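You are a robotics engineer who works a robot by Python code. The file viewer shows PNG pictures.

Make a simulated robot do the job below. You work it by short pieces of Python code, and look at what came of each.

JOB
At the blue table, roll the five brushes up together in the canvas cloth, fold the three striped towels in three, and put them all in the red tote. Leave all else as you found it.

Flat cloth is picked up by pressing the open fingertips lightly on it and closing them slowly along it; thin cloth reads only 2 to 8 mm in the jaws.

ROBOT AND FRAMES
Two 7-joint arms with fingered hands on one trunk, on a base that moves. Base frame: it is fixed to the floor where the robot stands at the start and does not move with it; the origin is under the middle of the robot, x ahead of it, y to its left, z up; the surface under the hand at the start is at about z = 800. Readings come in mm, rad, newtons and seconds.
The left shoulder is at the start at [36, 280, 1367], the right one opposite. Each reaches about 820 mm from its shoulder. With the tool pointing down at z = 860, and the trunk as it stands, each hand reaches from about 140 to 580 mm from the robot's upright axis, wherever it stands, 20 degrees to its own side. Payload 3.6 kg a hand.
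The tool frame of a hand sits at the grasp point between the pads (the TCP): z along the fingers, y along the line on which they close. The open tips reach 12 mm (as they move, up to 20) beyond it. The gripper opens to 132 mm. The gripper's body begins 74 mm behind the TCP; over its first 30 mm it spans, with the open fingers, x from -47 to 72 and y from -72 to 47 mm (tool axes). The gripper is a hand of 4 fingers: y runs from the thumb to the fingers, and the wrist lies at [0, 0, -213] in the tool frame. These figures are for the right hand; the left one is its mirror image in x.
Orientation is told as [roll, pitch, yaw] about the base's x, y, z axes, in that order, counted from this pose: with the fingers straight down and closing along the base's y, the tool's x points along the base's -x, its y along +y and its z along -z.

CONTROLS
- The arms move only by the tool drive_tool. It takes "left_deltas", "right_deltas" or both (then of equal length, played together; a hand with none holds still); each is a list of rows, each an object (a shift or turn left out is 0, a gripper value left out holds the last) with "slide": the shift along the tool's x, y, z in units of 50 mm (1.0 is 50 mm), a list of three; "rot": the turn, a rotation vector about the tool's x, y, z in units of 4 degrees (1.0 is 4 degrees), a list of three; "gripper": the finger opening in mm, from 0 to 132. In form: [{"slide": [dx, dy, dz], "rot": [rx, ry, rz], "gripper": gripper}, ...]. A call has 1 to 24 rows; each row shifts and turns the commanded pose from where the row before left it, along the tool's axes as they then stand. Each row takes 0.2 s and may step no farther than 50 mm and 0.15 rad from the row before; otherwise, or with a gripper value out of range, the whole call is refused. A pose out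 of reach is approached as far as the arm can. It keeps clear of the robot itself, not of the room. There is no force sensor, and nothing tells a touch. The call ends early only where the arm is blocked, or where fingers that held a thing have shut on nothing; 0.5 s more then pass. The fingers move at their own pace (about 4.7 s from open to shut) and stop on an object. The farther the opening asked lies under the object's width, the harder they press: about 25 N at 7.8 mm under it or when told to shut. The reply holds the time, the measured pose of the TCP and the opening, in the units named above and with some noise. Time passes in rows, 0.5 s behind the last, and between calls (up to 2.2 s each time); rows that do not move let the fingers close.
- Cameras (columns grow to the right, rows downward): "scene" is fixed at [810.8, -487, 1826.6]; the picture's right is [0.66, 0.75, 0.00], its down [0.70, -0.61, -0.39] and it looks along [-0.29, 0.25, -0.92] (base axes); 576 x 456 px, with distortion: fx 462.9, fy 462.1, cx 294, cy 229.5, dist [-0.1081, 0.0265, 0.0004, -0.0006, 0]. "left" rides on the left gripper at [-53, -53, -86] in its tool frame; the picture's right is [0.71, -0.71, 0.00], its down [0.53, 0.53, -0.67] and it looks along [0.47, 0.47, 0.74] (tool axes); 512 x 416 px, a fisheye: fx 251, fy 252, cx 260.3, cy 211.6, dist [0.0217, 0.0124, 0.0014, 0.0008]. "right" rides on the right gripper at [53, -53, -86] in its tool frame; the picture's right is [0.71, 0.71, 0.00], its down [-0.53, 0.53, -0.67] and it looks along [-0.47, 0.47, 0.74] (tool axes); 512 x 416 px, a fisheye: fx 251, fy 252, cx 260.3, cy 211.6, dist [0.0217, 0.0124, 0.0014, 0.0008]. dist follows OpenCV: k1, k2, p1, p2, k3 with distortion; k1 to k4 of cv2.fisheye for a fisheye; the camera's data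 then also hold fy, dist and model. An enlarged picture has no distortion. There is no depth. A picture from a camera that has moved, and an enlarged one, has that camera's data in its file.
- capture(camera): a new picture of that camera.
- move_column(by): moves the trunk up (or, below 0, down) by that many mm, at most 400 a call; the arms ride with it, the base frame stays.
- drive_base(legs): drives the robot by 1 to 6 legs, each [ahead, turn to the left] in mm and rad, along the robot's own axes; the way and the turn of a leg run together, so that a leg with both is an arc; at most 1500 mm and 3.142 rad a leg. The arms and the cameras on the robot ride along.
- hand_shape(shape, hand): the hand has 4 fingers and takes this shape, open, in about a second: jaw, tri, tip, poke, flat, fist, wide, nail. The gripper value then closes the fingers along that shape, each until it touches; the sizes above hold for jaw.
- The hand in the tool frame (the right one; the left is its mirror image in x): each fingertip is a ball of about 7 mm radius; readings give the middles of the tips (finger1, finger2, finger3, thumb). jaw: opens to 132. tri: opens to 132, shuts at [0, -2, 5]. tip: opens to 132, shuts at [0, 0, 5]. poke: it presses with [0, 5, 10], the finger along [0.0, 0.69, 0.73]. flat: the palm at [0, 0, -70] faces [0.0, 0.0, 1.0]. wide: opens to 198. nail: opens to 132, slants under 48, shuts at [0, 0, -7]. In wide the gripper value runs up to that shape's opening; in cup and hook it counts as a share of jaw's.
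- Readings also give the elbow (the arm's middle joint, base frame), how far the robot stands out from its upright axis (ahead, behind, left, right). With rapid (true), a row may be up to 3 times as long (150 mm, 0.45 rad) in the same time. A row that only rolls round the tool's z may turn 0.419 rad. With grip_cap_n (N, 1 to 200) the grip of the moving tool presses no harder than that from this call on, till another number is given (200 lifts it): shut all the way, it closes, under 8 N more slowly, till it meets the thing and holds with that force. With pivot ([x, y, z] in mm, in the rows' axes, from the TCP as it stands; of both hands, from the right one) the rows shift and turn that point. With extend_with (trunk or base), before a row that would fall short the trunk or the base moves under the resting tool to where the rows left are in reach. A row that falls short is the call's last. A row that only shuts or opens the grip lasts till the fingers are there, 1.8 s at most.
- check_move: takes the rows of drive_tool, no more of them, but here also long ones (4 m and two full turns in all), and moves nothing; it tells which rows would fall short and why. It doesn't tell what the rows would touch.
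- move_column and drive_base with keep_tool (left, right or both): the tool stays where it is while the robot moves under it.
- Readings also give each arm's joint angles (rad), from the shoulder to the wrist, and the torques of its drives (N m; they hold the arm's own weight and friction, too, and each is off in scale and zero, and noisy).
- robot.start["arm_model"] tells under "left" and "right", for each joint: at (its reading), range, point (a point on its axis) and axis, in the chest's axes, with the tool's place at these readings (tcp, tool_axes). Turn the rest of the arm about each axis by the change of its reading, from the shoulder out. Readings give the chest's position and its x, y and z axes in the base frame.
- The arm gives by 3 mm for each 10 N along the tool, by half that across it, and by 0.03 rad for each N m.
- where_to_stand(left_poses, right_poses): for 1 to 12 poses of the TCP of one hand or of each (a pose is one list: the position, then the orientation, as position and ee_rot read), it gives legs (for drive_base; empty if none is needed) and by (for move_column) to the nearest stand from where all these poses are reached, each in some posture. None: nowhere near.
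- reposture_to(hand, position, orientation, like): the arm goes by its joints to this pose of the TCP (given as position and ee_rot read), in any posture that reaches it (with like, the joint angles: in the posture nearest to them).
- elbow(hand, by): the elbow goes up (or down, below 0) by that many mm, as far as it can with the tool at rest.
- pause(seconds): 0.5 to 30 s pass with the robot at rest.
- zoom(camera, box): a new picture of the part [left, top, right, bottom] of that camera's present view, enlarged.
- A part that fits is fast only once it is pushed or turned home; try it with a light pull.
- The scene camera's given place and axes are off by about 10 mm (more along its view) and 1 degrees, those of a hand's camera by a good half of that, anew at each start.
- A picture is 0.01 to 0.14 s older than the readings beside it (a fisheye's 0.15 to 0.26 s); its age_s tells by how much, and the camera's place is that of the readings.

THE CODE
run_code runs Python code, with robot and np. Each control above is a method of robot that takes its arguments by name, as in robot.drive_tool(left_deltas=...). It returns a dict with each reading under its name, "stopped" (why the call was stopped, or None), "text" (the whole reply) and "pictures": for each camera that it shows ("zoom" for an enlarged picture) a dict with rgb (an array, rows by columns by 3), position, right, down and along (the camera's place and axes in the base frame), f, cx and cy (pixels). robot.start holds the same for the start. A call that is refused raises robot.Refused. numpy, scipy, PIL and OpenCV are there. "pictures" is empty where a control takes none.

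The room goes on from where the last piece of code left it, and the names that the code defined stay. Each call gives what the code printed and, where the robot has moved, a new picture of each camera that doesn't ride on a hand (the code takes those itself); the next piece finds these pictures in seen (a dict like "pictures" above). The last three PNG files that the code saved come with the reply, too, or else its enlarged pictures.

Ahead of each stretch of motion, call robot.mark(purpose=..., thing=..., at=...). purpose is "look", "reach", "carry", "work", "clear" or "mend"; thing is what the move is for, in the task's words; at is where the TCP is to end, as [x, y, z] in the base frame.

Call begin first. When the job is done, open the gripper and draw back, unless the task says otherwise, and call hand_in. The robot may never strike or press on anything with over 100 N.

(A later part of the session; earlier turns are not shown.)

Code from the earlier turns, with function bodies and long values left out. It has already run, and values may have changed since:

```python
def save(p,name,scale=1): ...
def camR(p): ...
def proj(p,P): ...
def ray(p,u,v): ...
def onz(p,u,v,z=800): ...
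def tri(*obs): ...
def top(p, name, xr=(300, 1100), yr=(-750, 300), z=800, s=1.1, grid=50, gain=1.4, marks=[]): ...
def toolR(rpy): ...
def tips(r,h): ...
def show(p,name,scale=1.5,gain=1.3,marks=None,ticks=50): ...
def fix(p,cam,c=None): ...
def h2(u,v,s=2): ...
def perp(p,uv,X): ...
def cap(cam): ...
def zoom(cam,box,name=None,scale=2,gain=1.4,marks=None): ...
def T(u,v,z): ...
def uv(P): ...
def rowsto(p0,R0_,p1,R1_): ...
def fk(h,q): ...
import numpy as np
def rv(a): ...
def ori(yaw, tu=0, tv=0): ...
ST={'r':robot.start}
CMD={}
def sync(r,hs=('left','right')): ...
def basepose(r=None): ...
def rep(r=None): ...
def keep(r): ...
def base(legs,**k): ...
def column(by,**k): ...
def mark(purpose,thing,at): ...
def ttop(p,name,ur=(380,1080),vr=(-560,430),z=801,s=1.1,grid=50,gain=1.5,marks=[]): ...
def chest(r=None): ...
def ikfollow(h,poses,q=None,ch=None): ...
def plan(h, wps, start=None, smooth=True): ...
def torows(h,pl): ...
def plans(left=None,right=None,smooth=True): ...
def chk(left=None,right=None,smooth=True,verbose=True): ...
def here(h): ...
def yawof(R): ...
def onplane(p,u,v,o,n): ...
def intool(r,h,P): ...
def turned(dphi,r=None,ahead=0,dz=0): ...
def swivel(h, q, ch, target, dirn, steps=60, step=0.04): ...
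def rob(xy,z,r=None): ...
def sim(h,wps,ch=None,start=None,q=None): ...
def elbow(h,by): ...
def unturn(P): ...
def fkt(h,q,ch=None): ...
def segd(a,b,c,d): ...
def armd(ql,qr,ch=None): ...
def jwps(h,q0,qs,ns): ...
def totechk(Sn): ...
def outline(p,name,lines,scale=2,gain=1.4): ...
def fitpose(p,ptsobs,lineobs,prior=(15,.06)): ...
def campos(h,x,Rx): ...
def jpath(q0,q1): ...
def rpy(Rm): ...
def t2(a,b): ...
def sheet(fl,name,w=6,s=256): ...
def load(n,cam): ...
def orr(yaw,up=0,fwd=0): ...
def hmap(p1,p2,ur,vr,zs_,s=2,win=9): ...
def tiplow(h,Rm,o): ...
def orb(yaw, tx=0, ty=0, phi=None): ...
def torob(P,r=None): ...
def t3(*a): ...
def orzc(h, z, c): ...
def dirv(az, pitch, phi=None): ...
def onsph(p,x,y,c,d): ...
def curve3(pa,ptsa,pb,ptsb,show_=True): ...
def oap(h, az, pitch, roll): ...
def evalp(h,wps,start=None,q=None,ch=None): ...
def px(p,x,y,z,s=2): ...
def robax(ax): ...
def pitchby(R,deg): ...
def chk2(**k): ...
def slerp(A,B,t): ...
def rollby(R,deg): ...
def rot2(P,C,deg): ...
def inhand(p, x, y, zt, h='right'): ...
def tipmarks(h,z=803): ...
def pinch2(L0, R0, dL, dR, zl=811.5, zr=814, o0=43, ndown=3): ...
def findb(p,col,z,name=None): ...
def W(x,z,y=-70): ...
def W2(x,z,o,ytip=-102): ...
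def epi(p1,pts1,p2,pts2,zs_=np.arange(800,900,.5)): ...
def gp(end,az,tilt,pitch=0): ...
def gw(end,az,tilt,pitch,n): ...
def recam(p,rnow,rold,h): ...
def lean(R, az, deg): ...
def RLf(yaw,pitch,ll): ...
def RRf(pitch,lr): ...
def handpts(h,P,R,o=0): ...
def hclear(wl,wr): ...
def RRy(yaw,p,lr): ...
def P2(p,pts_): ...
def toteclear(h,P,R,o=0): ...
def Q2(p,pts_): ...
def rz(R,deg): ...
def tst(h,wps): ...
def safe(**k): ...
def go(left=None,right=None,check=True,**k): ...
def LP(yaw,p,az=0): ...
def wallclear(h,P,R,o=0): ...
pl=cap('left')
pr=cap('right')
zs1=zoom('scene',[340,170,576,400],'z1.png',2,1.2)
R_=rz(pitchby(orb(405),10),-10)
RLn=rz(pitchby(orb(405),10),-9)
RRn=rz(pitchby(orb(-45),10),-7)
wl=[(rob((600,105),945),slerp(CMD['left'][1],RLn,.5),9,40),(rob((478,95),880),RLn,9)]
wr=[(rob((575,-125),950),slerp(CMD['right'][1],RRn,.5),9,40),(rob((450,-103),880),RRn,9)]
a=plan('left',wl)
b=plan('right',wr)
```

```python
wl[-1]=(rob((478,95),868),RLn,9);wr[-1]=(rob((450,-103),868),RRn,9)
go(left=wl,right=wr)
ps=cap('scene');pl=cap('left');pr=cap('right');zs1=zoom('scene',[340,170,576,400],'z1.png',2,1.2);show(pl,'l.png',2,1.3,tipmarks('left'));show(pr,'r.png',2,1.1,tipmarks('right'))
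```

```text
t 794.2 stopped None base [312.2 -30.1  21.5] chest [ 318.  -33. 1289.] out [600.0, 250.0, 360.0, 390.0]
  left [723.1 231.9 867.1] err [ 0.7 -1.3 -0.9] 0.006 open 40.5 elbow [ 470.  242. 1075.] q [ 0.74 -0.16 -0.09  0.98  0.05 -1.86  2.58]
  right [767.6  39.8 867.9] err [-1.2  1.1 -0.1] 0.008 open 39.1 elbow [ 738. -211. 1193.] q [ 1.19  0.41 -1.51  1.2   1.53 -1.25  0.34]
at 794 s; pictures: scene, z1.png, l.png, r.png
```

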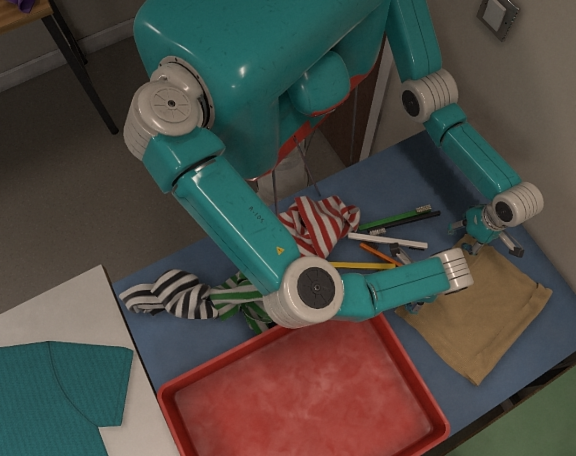

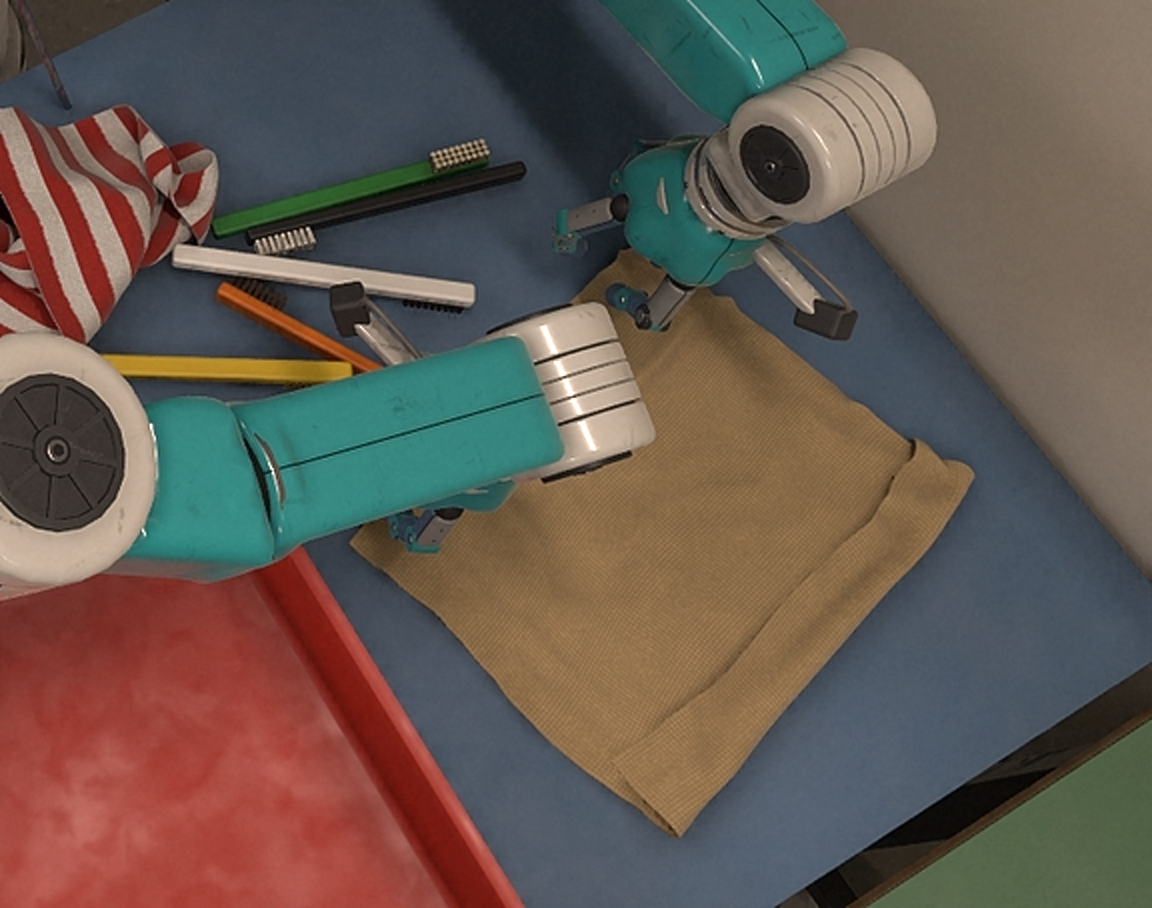

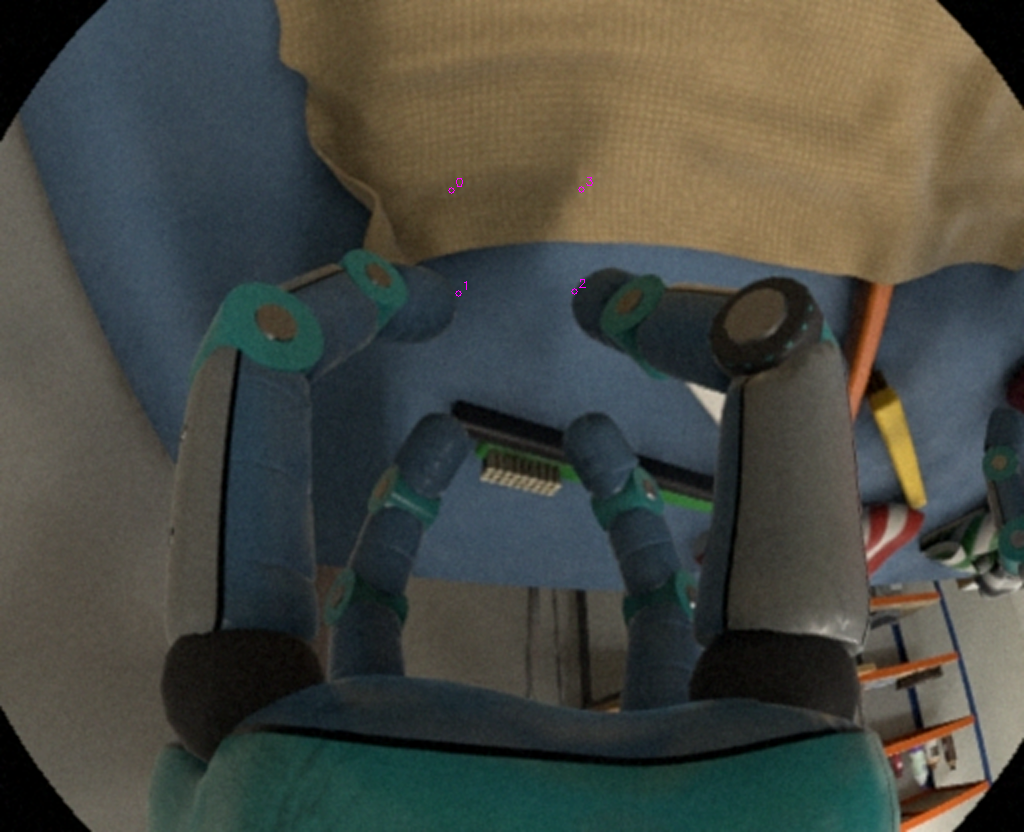

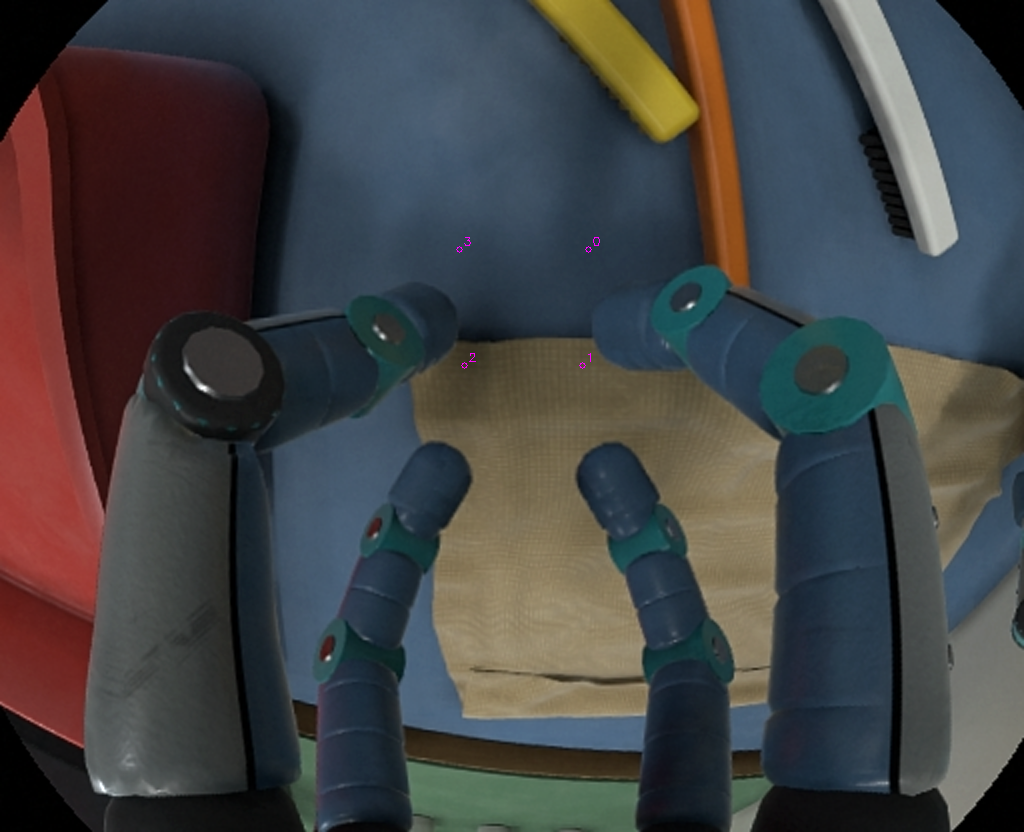

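```python
f1=lambda P:np.round(torob(P)[:2],1).tolist()
print('R edge',[f1(px(pr,x,y,804)) for x,y in ((465,341),(520,338),(580,337))],'side',f1(px(pr,412,385,804)),'tips',[f1(t) for t in tipmarks('right')])
print('L edge',[f1(px(pl,x,y,804)) for x,y in ((410,262),(452,250),(520,243),(585,242),(700,251))],'tips',[f1(t) for t in tipmarks('left')])
print(P2(zs1,[(350,543,804),(680,836,808),(612,763,808),(975,475,812),(915,440,812)]))
```

```text
R edge [[456.0, -120.4], [457.2, -103.3], [459.0, -84.7]] side [468.8, -140.4] tips [[431.8, -80.3], [469.3, -84.7], [464.5, -122.3], [427.4, -117.6]]
L edge [[477.1, 128.0], [478.8, 113.6], [477.6, 92.3], [475.0, 72.5], [467.8, 35.6]] tips [[498.6, 109.0], [461.2, 116.0], [455.5, 77.5], [492.9, 72.0]]
[(459, -140), (697, -160), (647, -151), (726, 134), (687, 130)]
at 794 s; pictures: none, as the robot has not moved
```

```python
wr=[(rob((450,-103),817),None,4),(None,None,1,0)]
wl=[(rob((469,97),838),None,4),(None,None,1)]
go(left=wl,right=wr,grip_cap_n=7)
pl=cap('left');pr=cap('right');show(pl,'l.png',2,1.3,tipmarks('left'));show(pr,'r.png',2,1.1)
```

```text
t 797.8 stopped None base [312.2 -30.1  21.5] chest [ 317.  -33. 1289.] out [590.0, 250.0, 350.0, 370.0]
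  left [713.5 231.2 837.2] err [ 0.2 -0.5 -0.8] 0.005 open 40.5 elbow [ 460.  244. 1067.] q [ 0.7  -0.14 -0.14  0.95  0.08 -1.78  2.6 ]
  right [767.9  40.4 818.7] err [-0.8  1.8  1.7] 0.006 open 0.0 elbow [ 722. -192. 1167.] q [ 1.13  0.32 -1.55  1.02  1.52 -1.18  0.24]
at 798 s; pictures: scene, l.png, r.png
```

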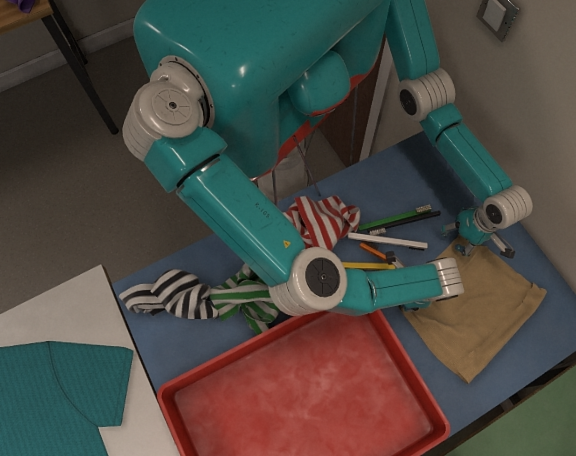

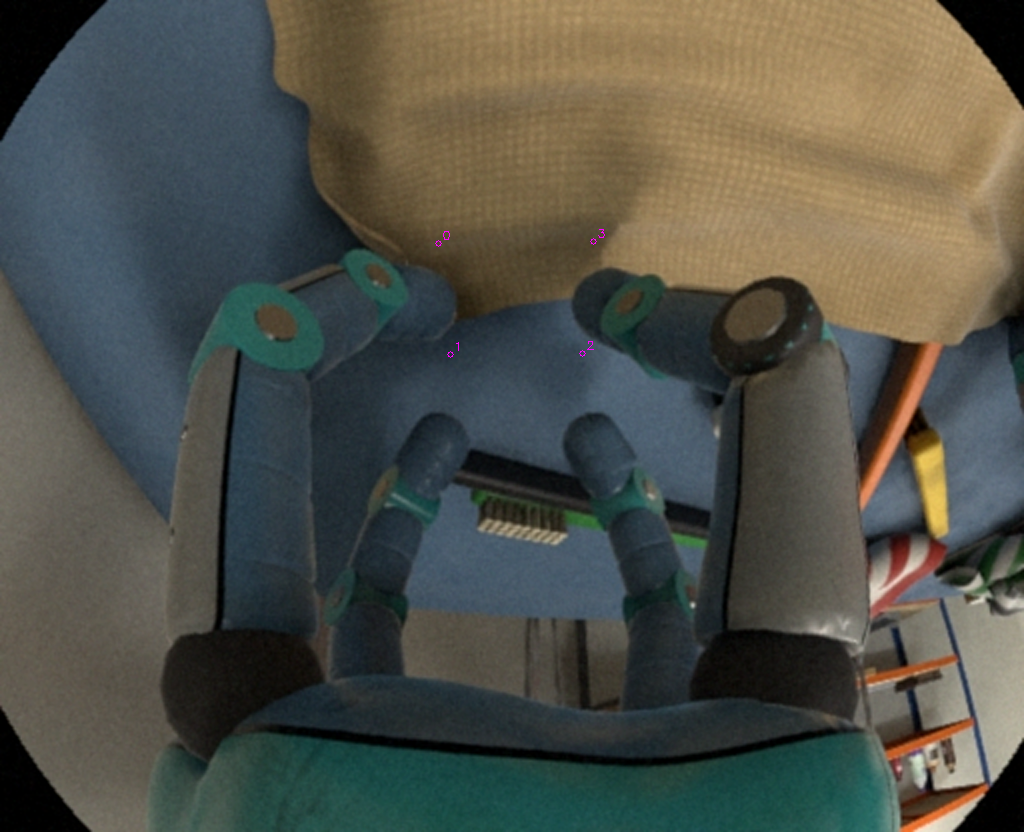

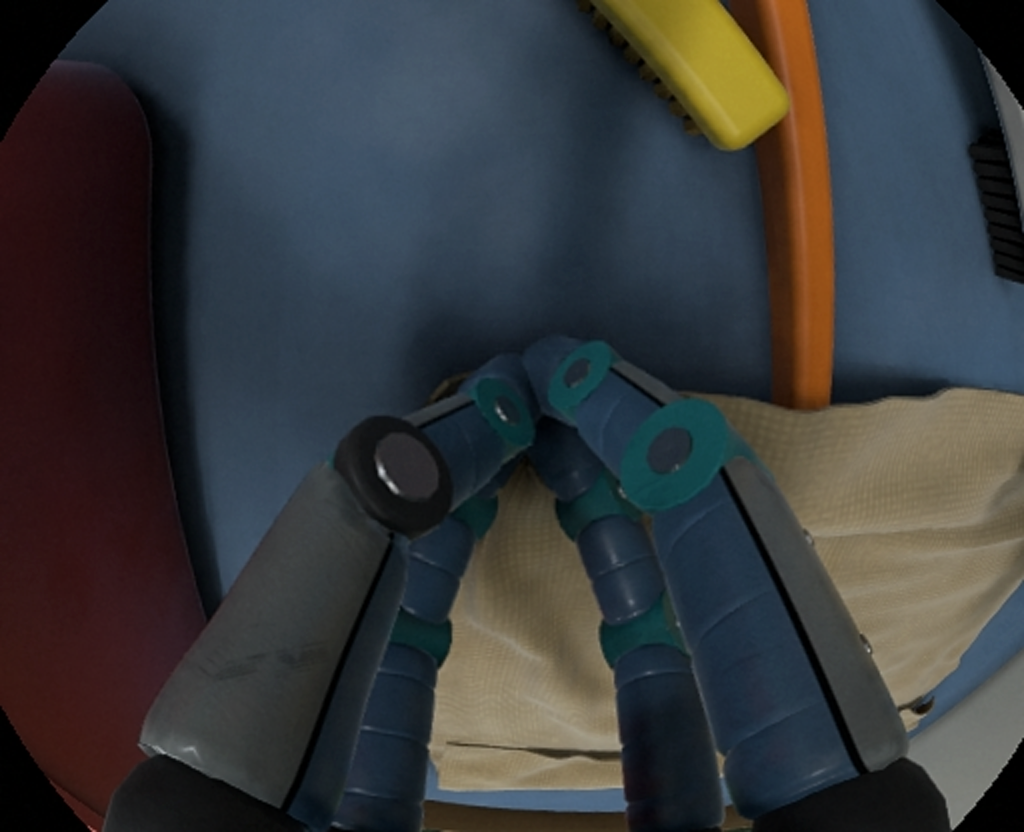

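```python
e_=[f1(px(pl,x,y,804)) for x,y in ((457,320),(510,305),(570,298))];t_=[f1(t) for t in tipmarks('left')];print(e_,t_,'side',f1(px(pl,375,243,812)))
ex=np.mean([p[0] for p in e_]);tx=(t_[0][0]+t_[3][0])/2
cur=torob(np.array(ST['r']['left_position']));xl=cur[0]+(ex+10-tx);print(xl)
wl=[(rob((xl,93),826),None,2),(rob((xl,93),815.5),None,2),(None,None,1),(None,None,1,0)]
wr=[(None,None,4),(rob((450,-90),820),None,1),(None,None,1)]
go(left=wl,right=wr,grip_cap_n=7)
print(ST['r']['left_fingertips'])
pl=cap('left');show(pl,'l.png',2,1.3)
```

```text
[[465.3, 113.1], [467.9, 98.0], [467.8, 82.1]] [[489.4, 111.9], [452.1, 118.9], [446.3, 80.4], [483.7, 74.9]] side [497.7, 123.5]
459.46072788383606
t 801.7 stopped None base [312.2 -30.1  21.5] chest [ 317.  -33. 1289.] out [580.0, 250.0, 350.0, 360.0]
  left [706.6 223.3 815.6] err [ 0.8 -1.2  0.1] 0.004 open 0.0 elbow [ 455.  239. 1062.] q [ 0.67 -0.16 -0.15  0.91  0.07 -1.72  2.6 ]
  right [762.4  51.4 820.2] err [-1.5  0.7  0.2] 0.007 open 0.0 elbow [ 718. -183. 1166.] q [ 1.14  0.28 -1.55  0.99  1.52 -1.19  0.25]
[[-8.9, -0.2, 6.0], [-0.1, 6.1, 6.5], [5.0, -0.7, 8.2], [-0.5, -8.0, 6.2]]
at 802 s; pictures: scene, l.png
```

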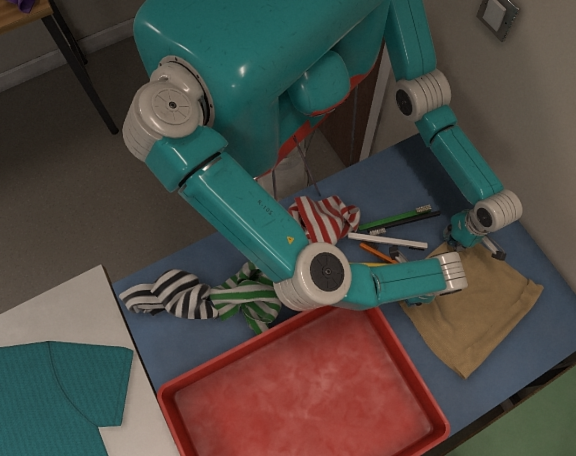

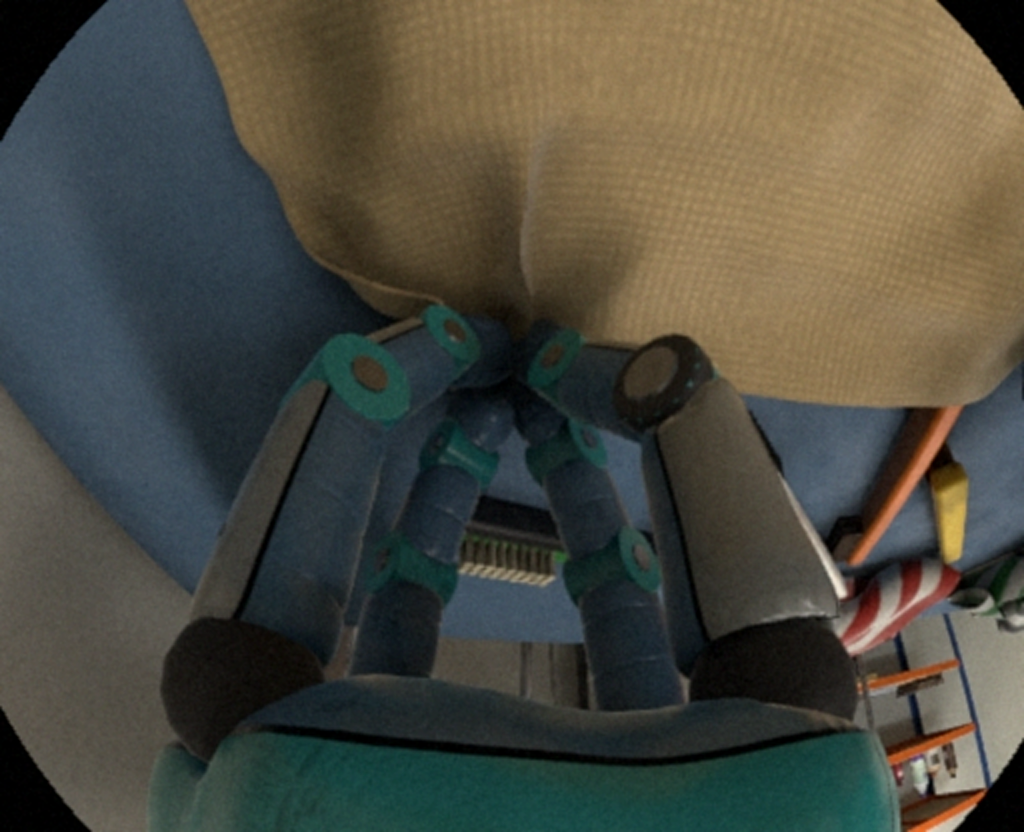

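```python
mark('mend','canvas cloth',rob((665,0),1092))
def RL_(p,az=-4): return rz(pitchby(orb(405),p),az)
def RR_(p,az=-4): return rz(pitchby(orb(-45),p),az)
arc=[(470,865,0,2),(510,950,-15,3),(575,1030,-28,3),(665,1093,-38,4)]
wl=[(rob((x+4,93-(x-455)*.02),z),RL_(p),n) for x,z,p,n in arc]
wr=[(rob((x-5,-88-(x-455)*.02),z),RR_(p),n) for x,z,p,n in arc]
print(hclear(wl,wr));tst('left',wl)
go(left=wl,right=wr)
ps=cap('scene');pl=cap('left');pr=cap('right');show(ps,'s.png',2);show(pl,'l.png',2,1.3);show(pr,'r.png',2,1.1)
```

```text
[71, 71, 71, 71]
left q [ 1.   -0.05 -0.09  1.19 -0.04 -1.49  2.69] elbow vmax 274 zmin 1042 rob [ 301.  208. 1137.] err 0.0 ['every row is in reach']
t 805.9 stopped None base [312.2 -30.1  21.5] chest [ 318.  -33. 1290.] out [690.0, 250.0, 350.0, 370.0]
  left [ 903.6  296.1 1091.3] err [ 1.2 -1.1 -1.7] 0.009 open 0.0 elbow [ 517.  276. 1139.] q [ 1.   -0.04 -0.1   1.19 -0.02 -1.49  2.69]
  right [ 960.4  126.2 1092. ] err [ 0.2  0.7 -1. ] 0.006 open 0.0 elbow [ 753. -186. 1318.] q [ 1.57  0.47 -1.52  1.2   1.06 -1.11  0.52]
at 806 s; pictures: scene, s.png, l.png, r.png
```

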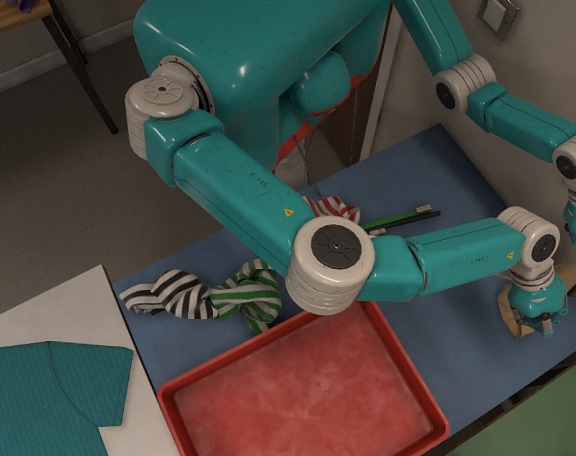

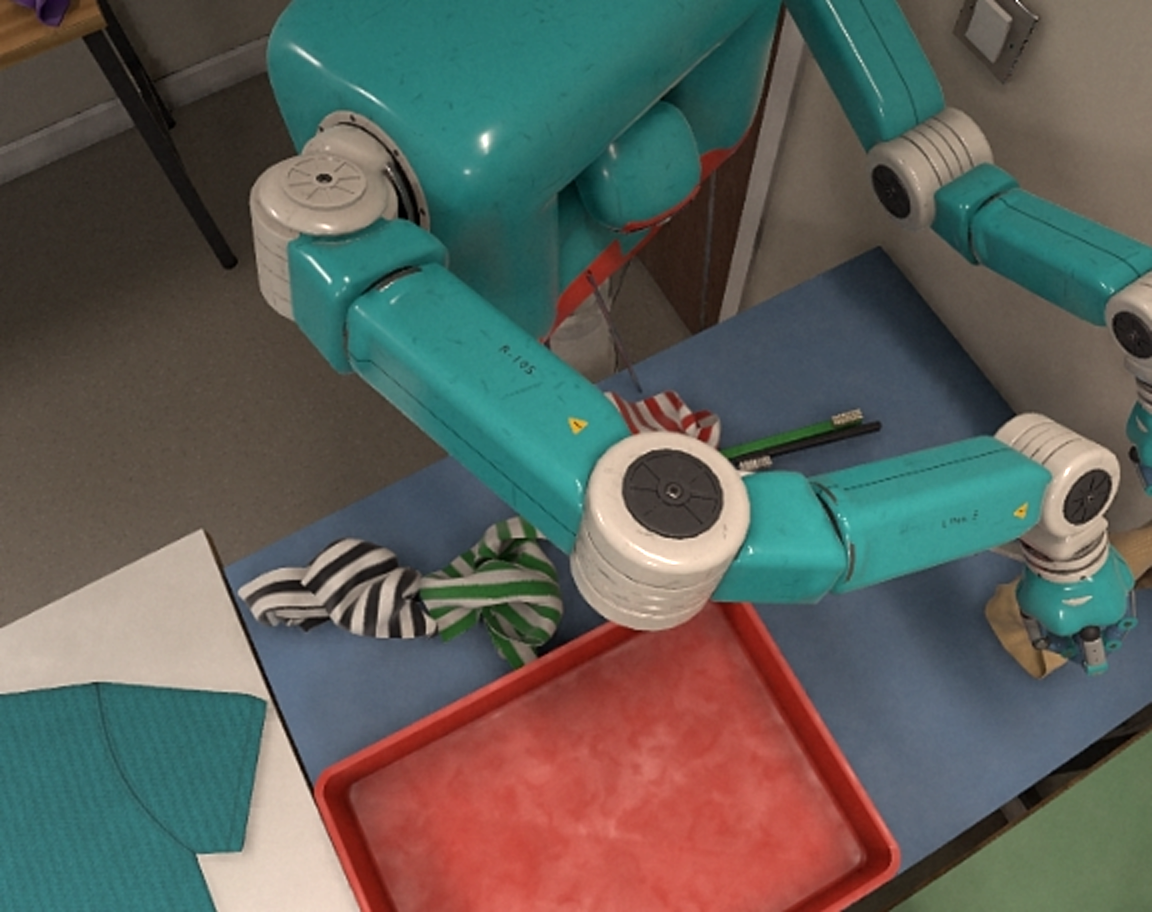

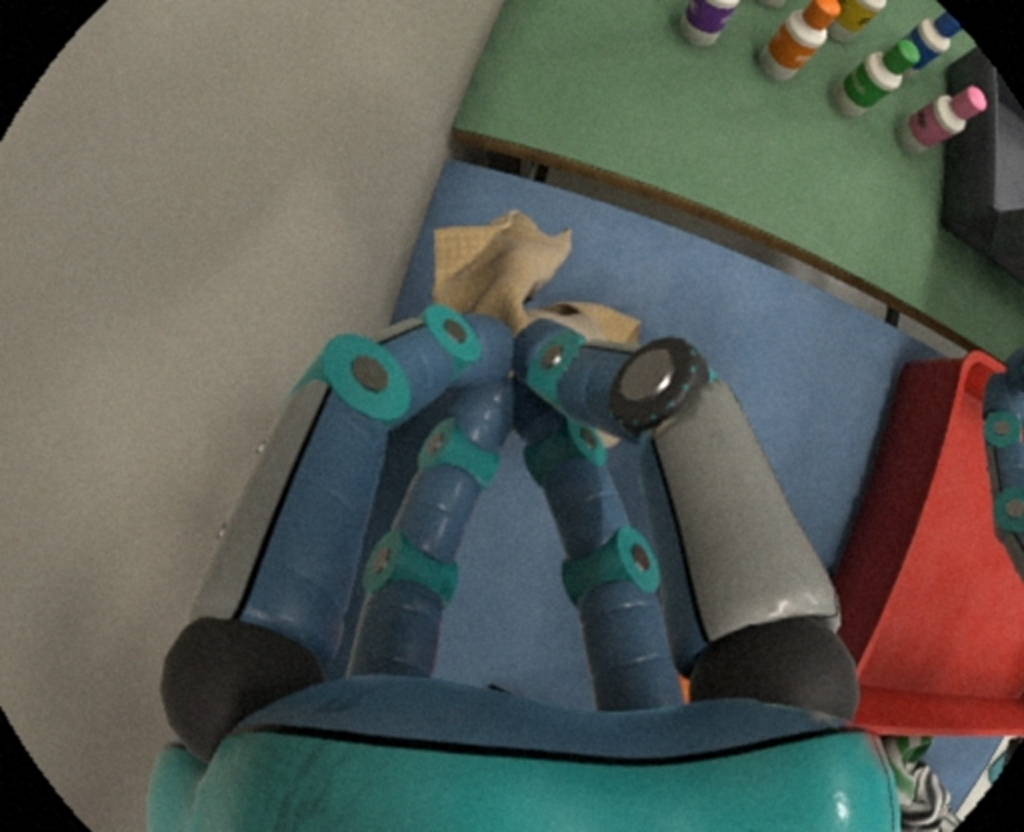

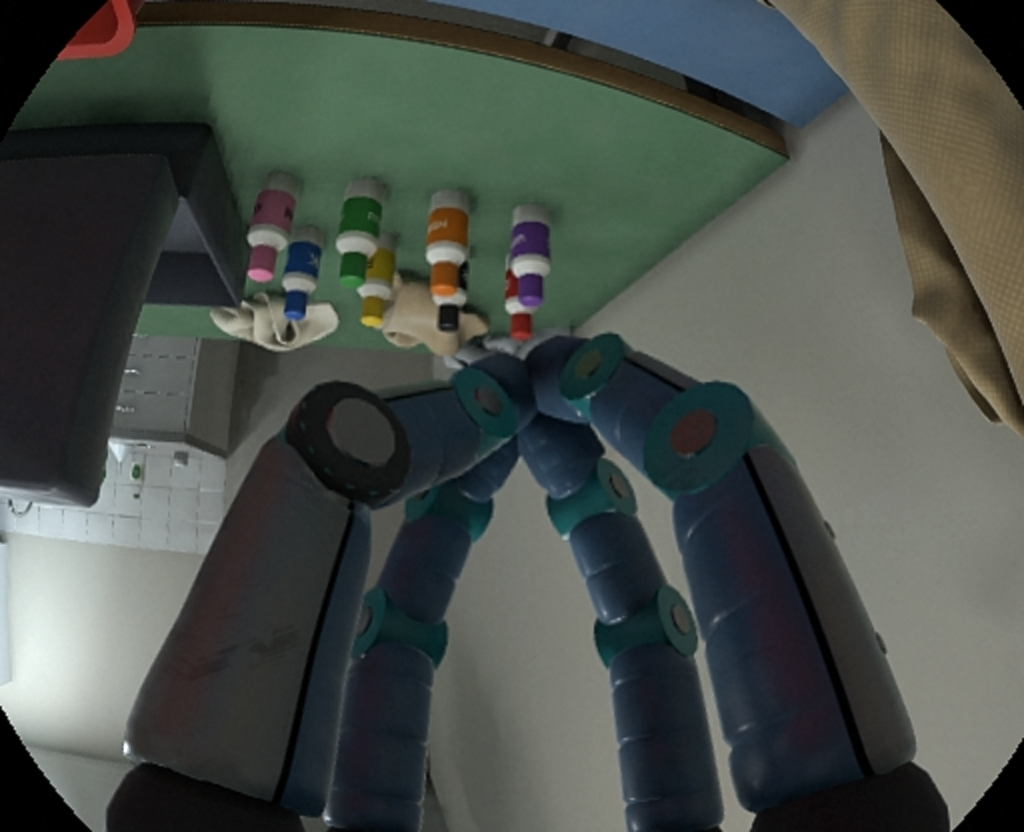

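```python
print(ST['r']['right_fingertips'])
zs1=zoom('scene',[470,230,576,360],'z1.png',2,1.2);zl=zoom('left',[200,90,340,230],'z2.png',2,1.3);zr=zoom('right',[360,0,512,230],'z3.png',2,1.3)
```

```text
[[8.8, -0.4, 7.4], [0.7, 6.4, 4.8], [-9.8, 0.0, 6.1], [0.0, -5.1, 5.5]]
at 808 s; pictures: z1.png, z2.png, z3.png
```

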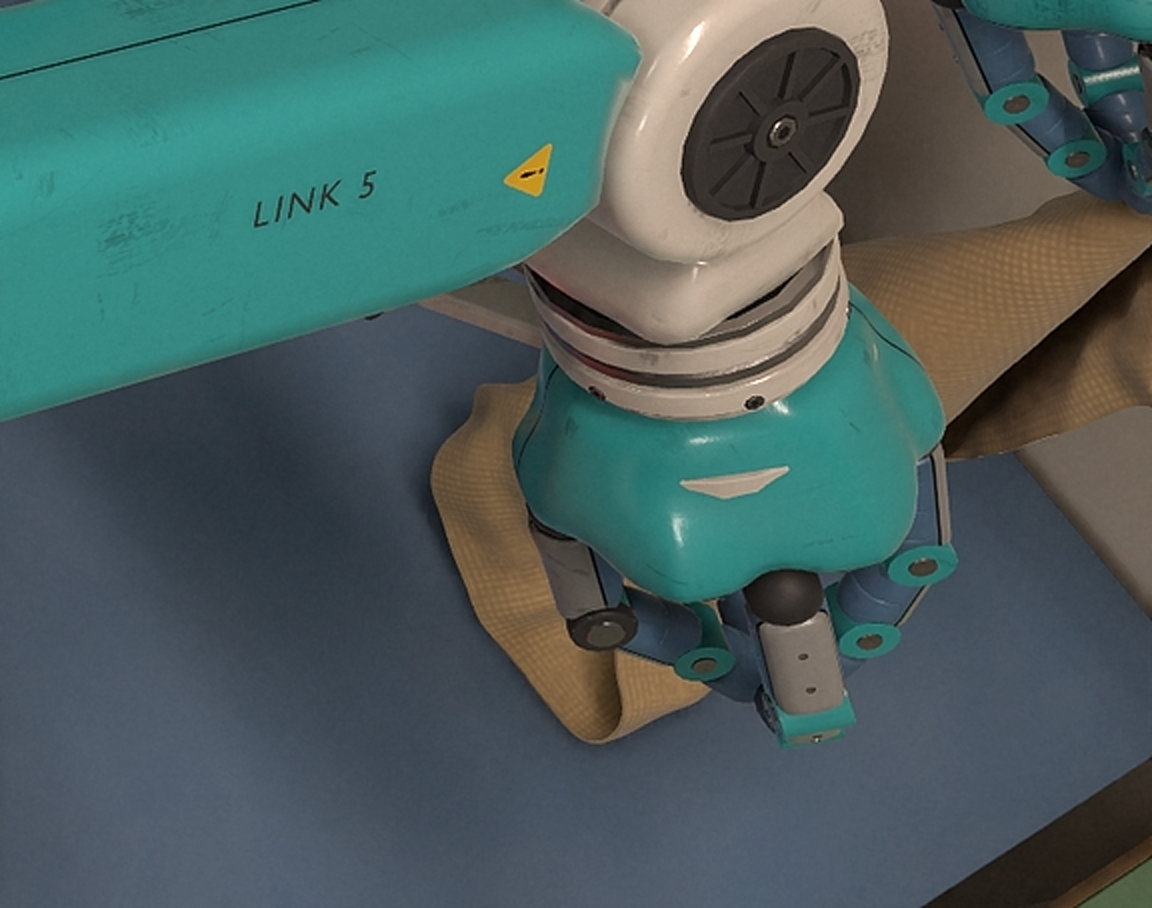

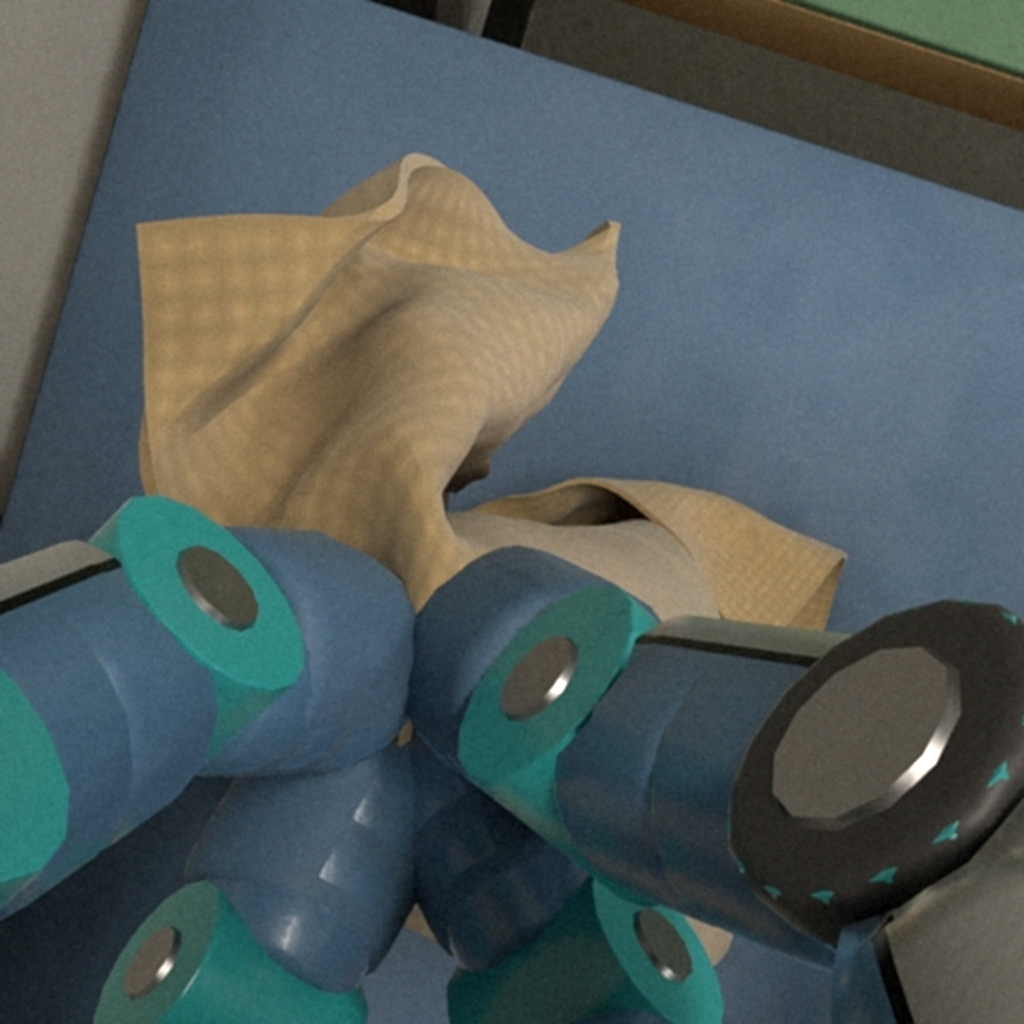

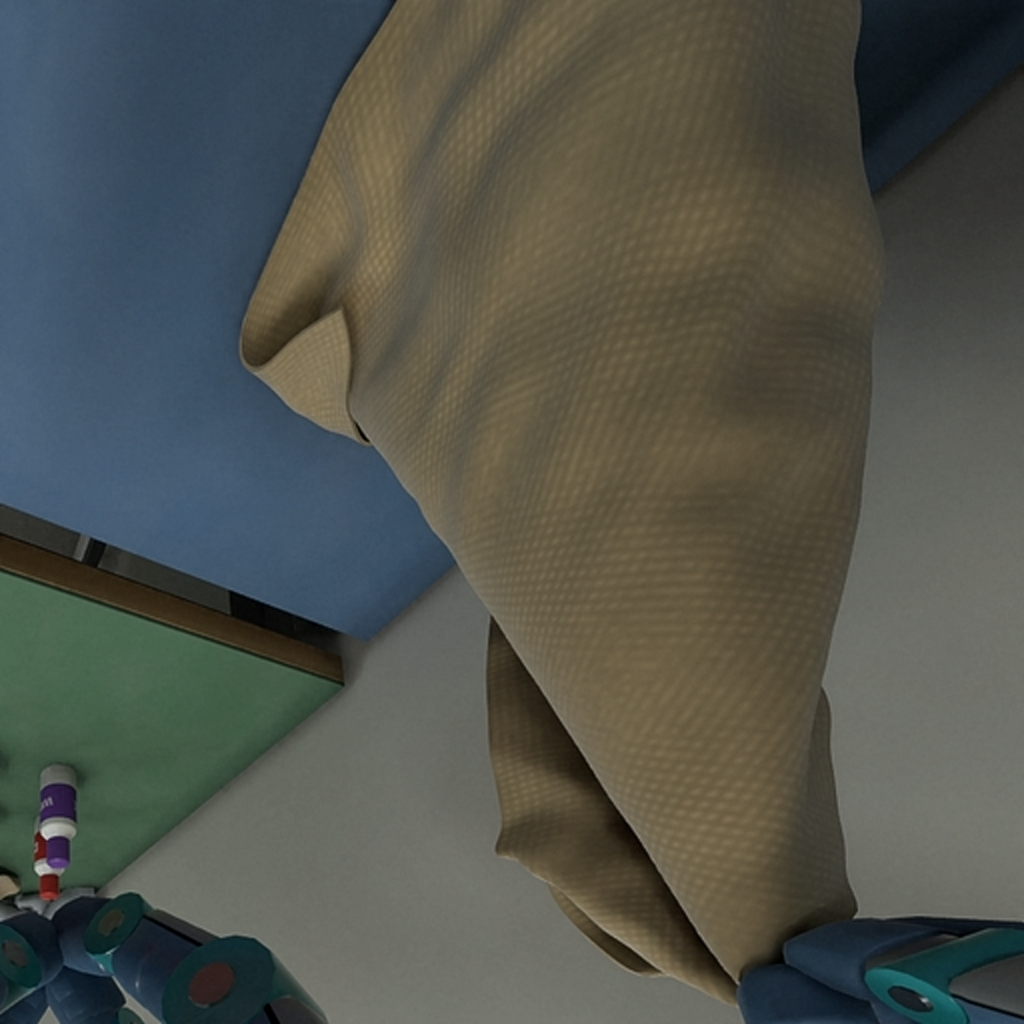

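```python
mark('mend','corner of the canvas cloth',rob((450,-120),990))
wl=[(rob((640,80),1170),RL_(-48),5),(rob((555,50),1195),RL_(-56),8)]
wr=[(rob((570,-130),1060),slerp(CMD['right'][1],LP(45,-62,20),.4),5,56),(rob((450,-125),990),LP(45,-62,20),8)]
tst('left',wl);tst('right',wr);print(hclear(wl,wr),toteclear('right',*wr[-1][:2],56))
go(left=wl,right=wr)
keep(robot.pause(seconds=0.8))
ps=cap('scene');pl=cap('left');pr=cap('right');zs1=zoom('scene',[420,170,576,340],'z1.png',2,1.2);show(pl,'l.png',2,1.3);show(pr,'r.png',2,1.1)
```

```text
left q [ 0.8  -0.12 -0.34  1.88 -0.26 -1.73  2.78] elbow vmax 276 zmin 1088 rob [ 259.  197. 1088.] err 0.0 ['every row is in reach']
right q [ 1.6   0.59 -2.3   2.17 -0.15 -1.34  0.07] elbow vmax -207 zmin 1319 rob [ 347. -350. 1319.] err 0.0 ['every row is in reach']
[129, 174] 62
Traceback (most recent call last):
  File "code326", line 5, in <module>
    go(left=wl,right=wr)
    ~~^^^^^^^^^^^^^^^^^^
  File "code304", line 8, in go
    r=go1(left=left,right=right,**k)
  File "code122", line 9, in go
    assert max(np.linalg.norm(d['slide']) for d in rows)<=lim and max(np.linalg.norm(d['rot'])*np.radians(4) for d in rows)<=.15*lim,'row too long '+h
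           ^^^^^^^^^^^^^^^^^^^^^^^^^^^^^^^^^^^^^^^^^^^^^^^^^^^^^^^^^^^^^^^^^^^^^^^^^^^^^^^^^^^^^^^^^^^^^^^^^^^^^^^^^^^^^^^^^^^^^^^^^
AssertionError: row too long right
at 808 s; pictures: scene
```

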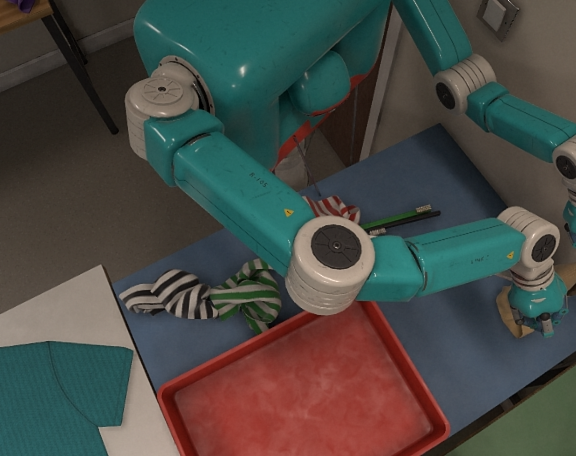

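```python
wl=[(rob((640,80),1170),RL_(-48),6),(rob((555,50),1195),RL_(-56),10)]
wr=[(rob((570,-130),1060),slerp(CMD['right'][1],LP(45,-62,20),.375),6,56),(rob((450,-125),990),LP(45,-62,20),10)]
go(left=wl,right=wr)
keep(robot.pause(seconds=0.8))
ps=cap('scene');pl=cap('left');pr=cap('right');zs1=zoom('scene',[420,170,576,340],'z1.png',2,1.2);show(pl,'l.png',2,1.3);show(pr,'r.png',2,1.1)
```

```text
t 811.6 stopped None base [312.2 -30.1  21.5] chest [ 317.  -33. 1289.] out [570.0, 250.0, 360.0, 440.0]
  left [ 811.3  218.9 1193.5] err [ 0.8 -0.5 -1.5] 0.009 open 0.0 elbow [ 481.  244. 1087.] q [ 0.8  -0.13 -0.32  1.88 -0.26 -1.74  2.76]
  right [776.   19.1 989.7] err [-0.8  0.9 -0.3] 0.009 open 57.1 elbow [ 766. -251. 1307.] q [ 1.54  0.65 -2.22  2.18 -0.16 -1.32 -0.03]
at 813 s; pictures: scene, z1.png, l.png, r.png
```

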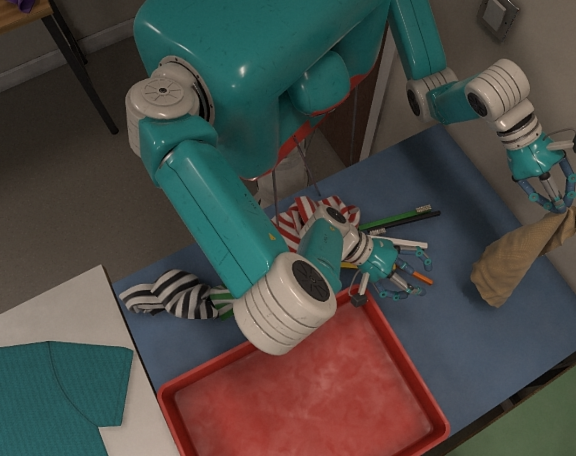

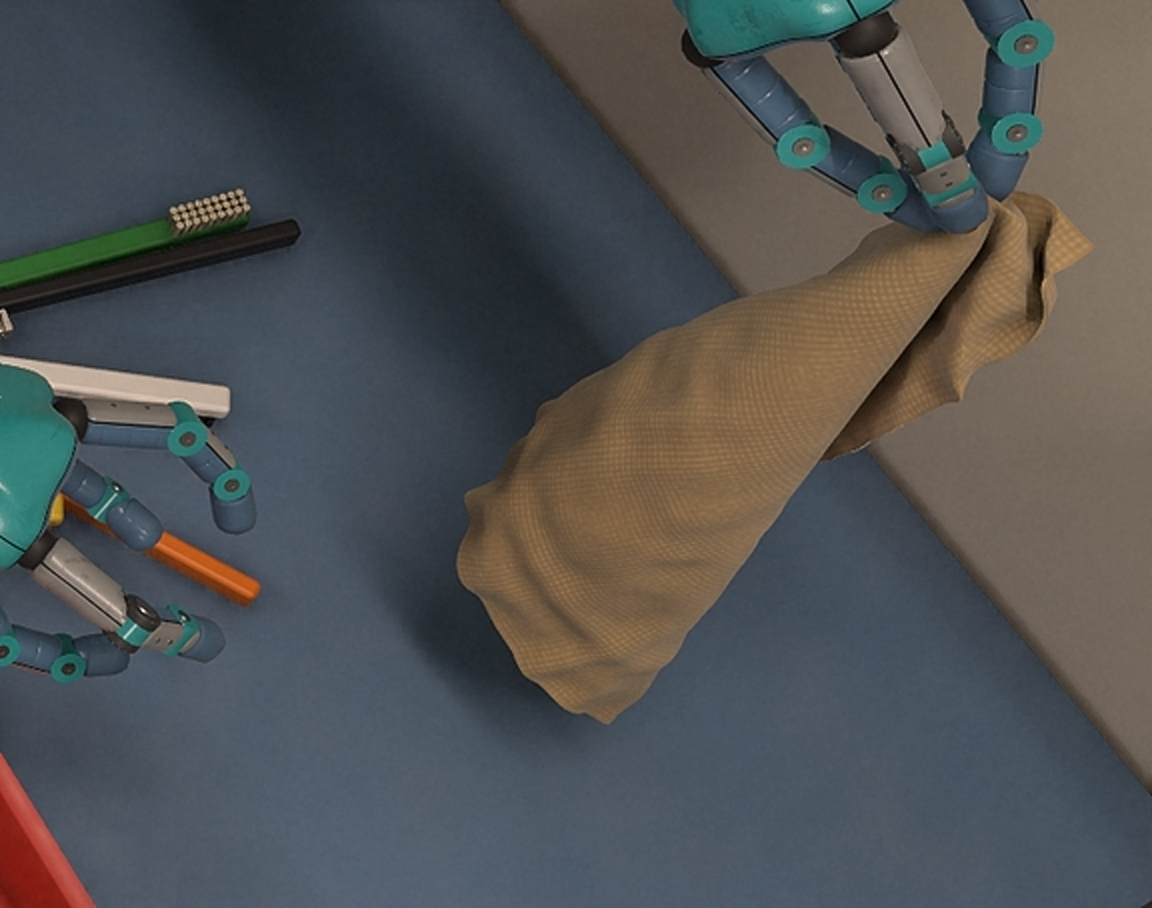

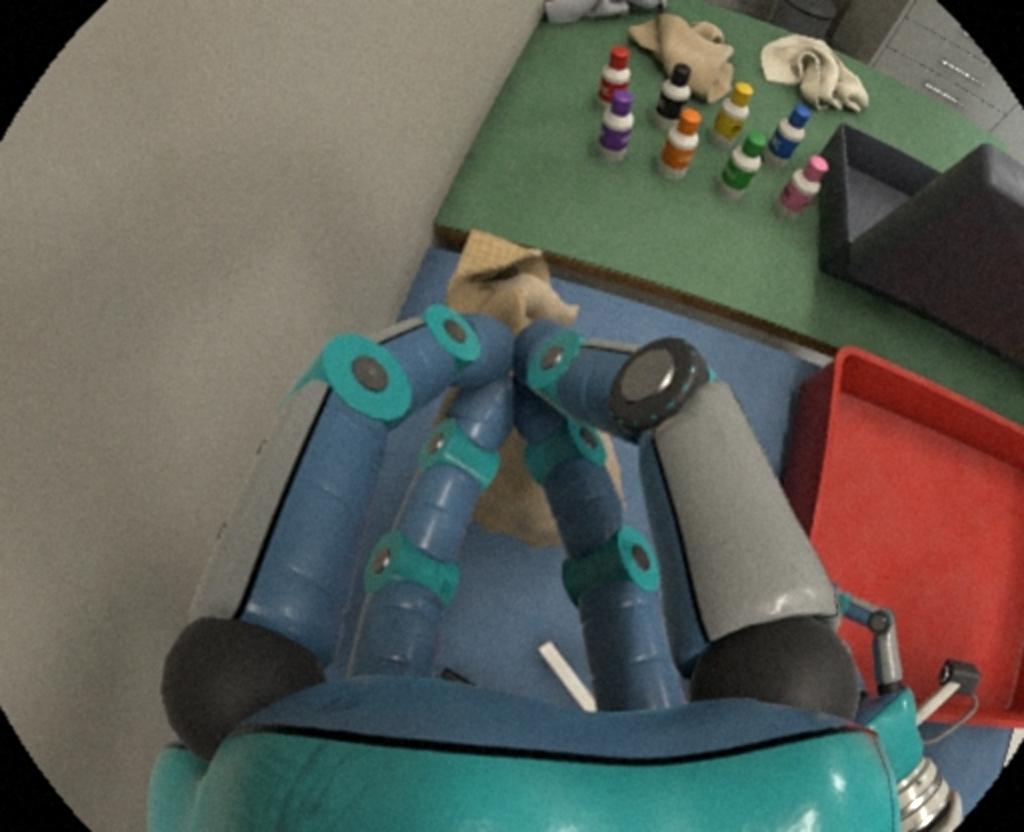

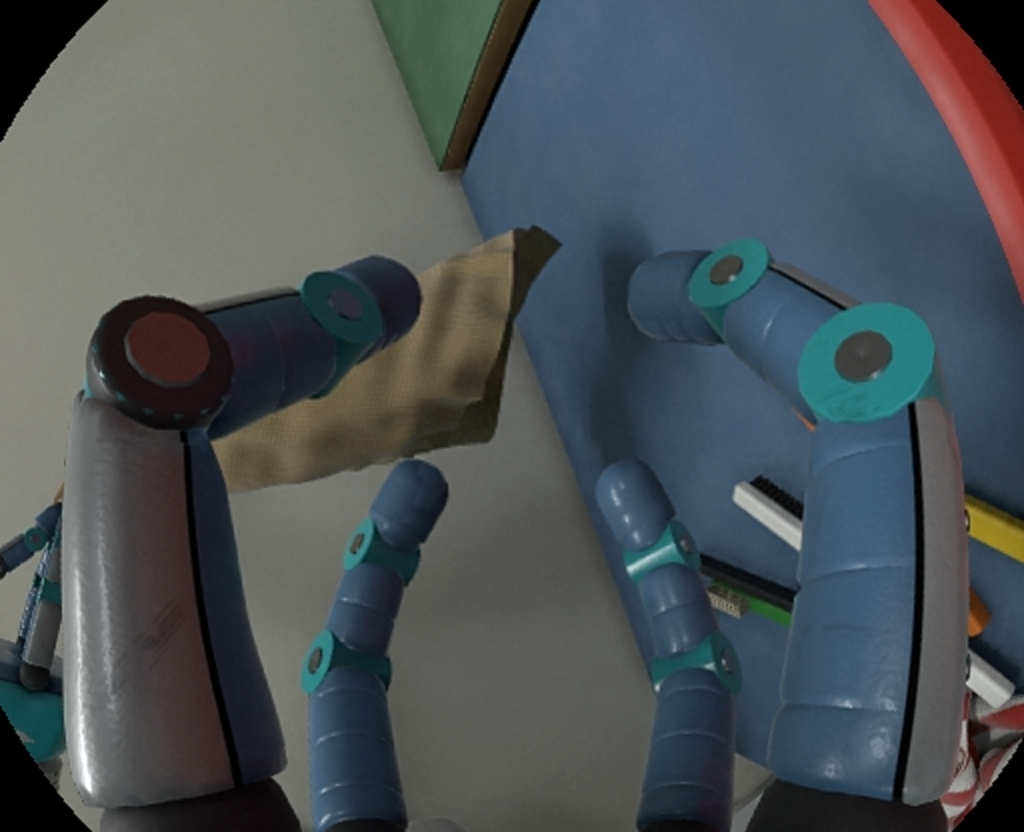

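```python
zr=zoom('right',[100,95,300,275],'z3.png',2,1.4);zs1=zoom('scene',[460,215,560,315],'z1.png',2,1.3);zl=zoom('left',[215,185,330,290],'z2.png',2,1.5)
```

```text
at 815 s; pictures: z3.png, z1.png, z2.png
```

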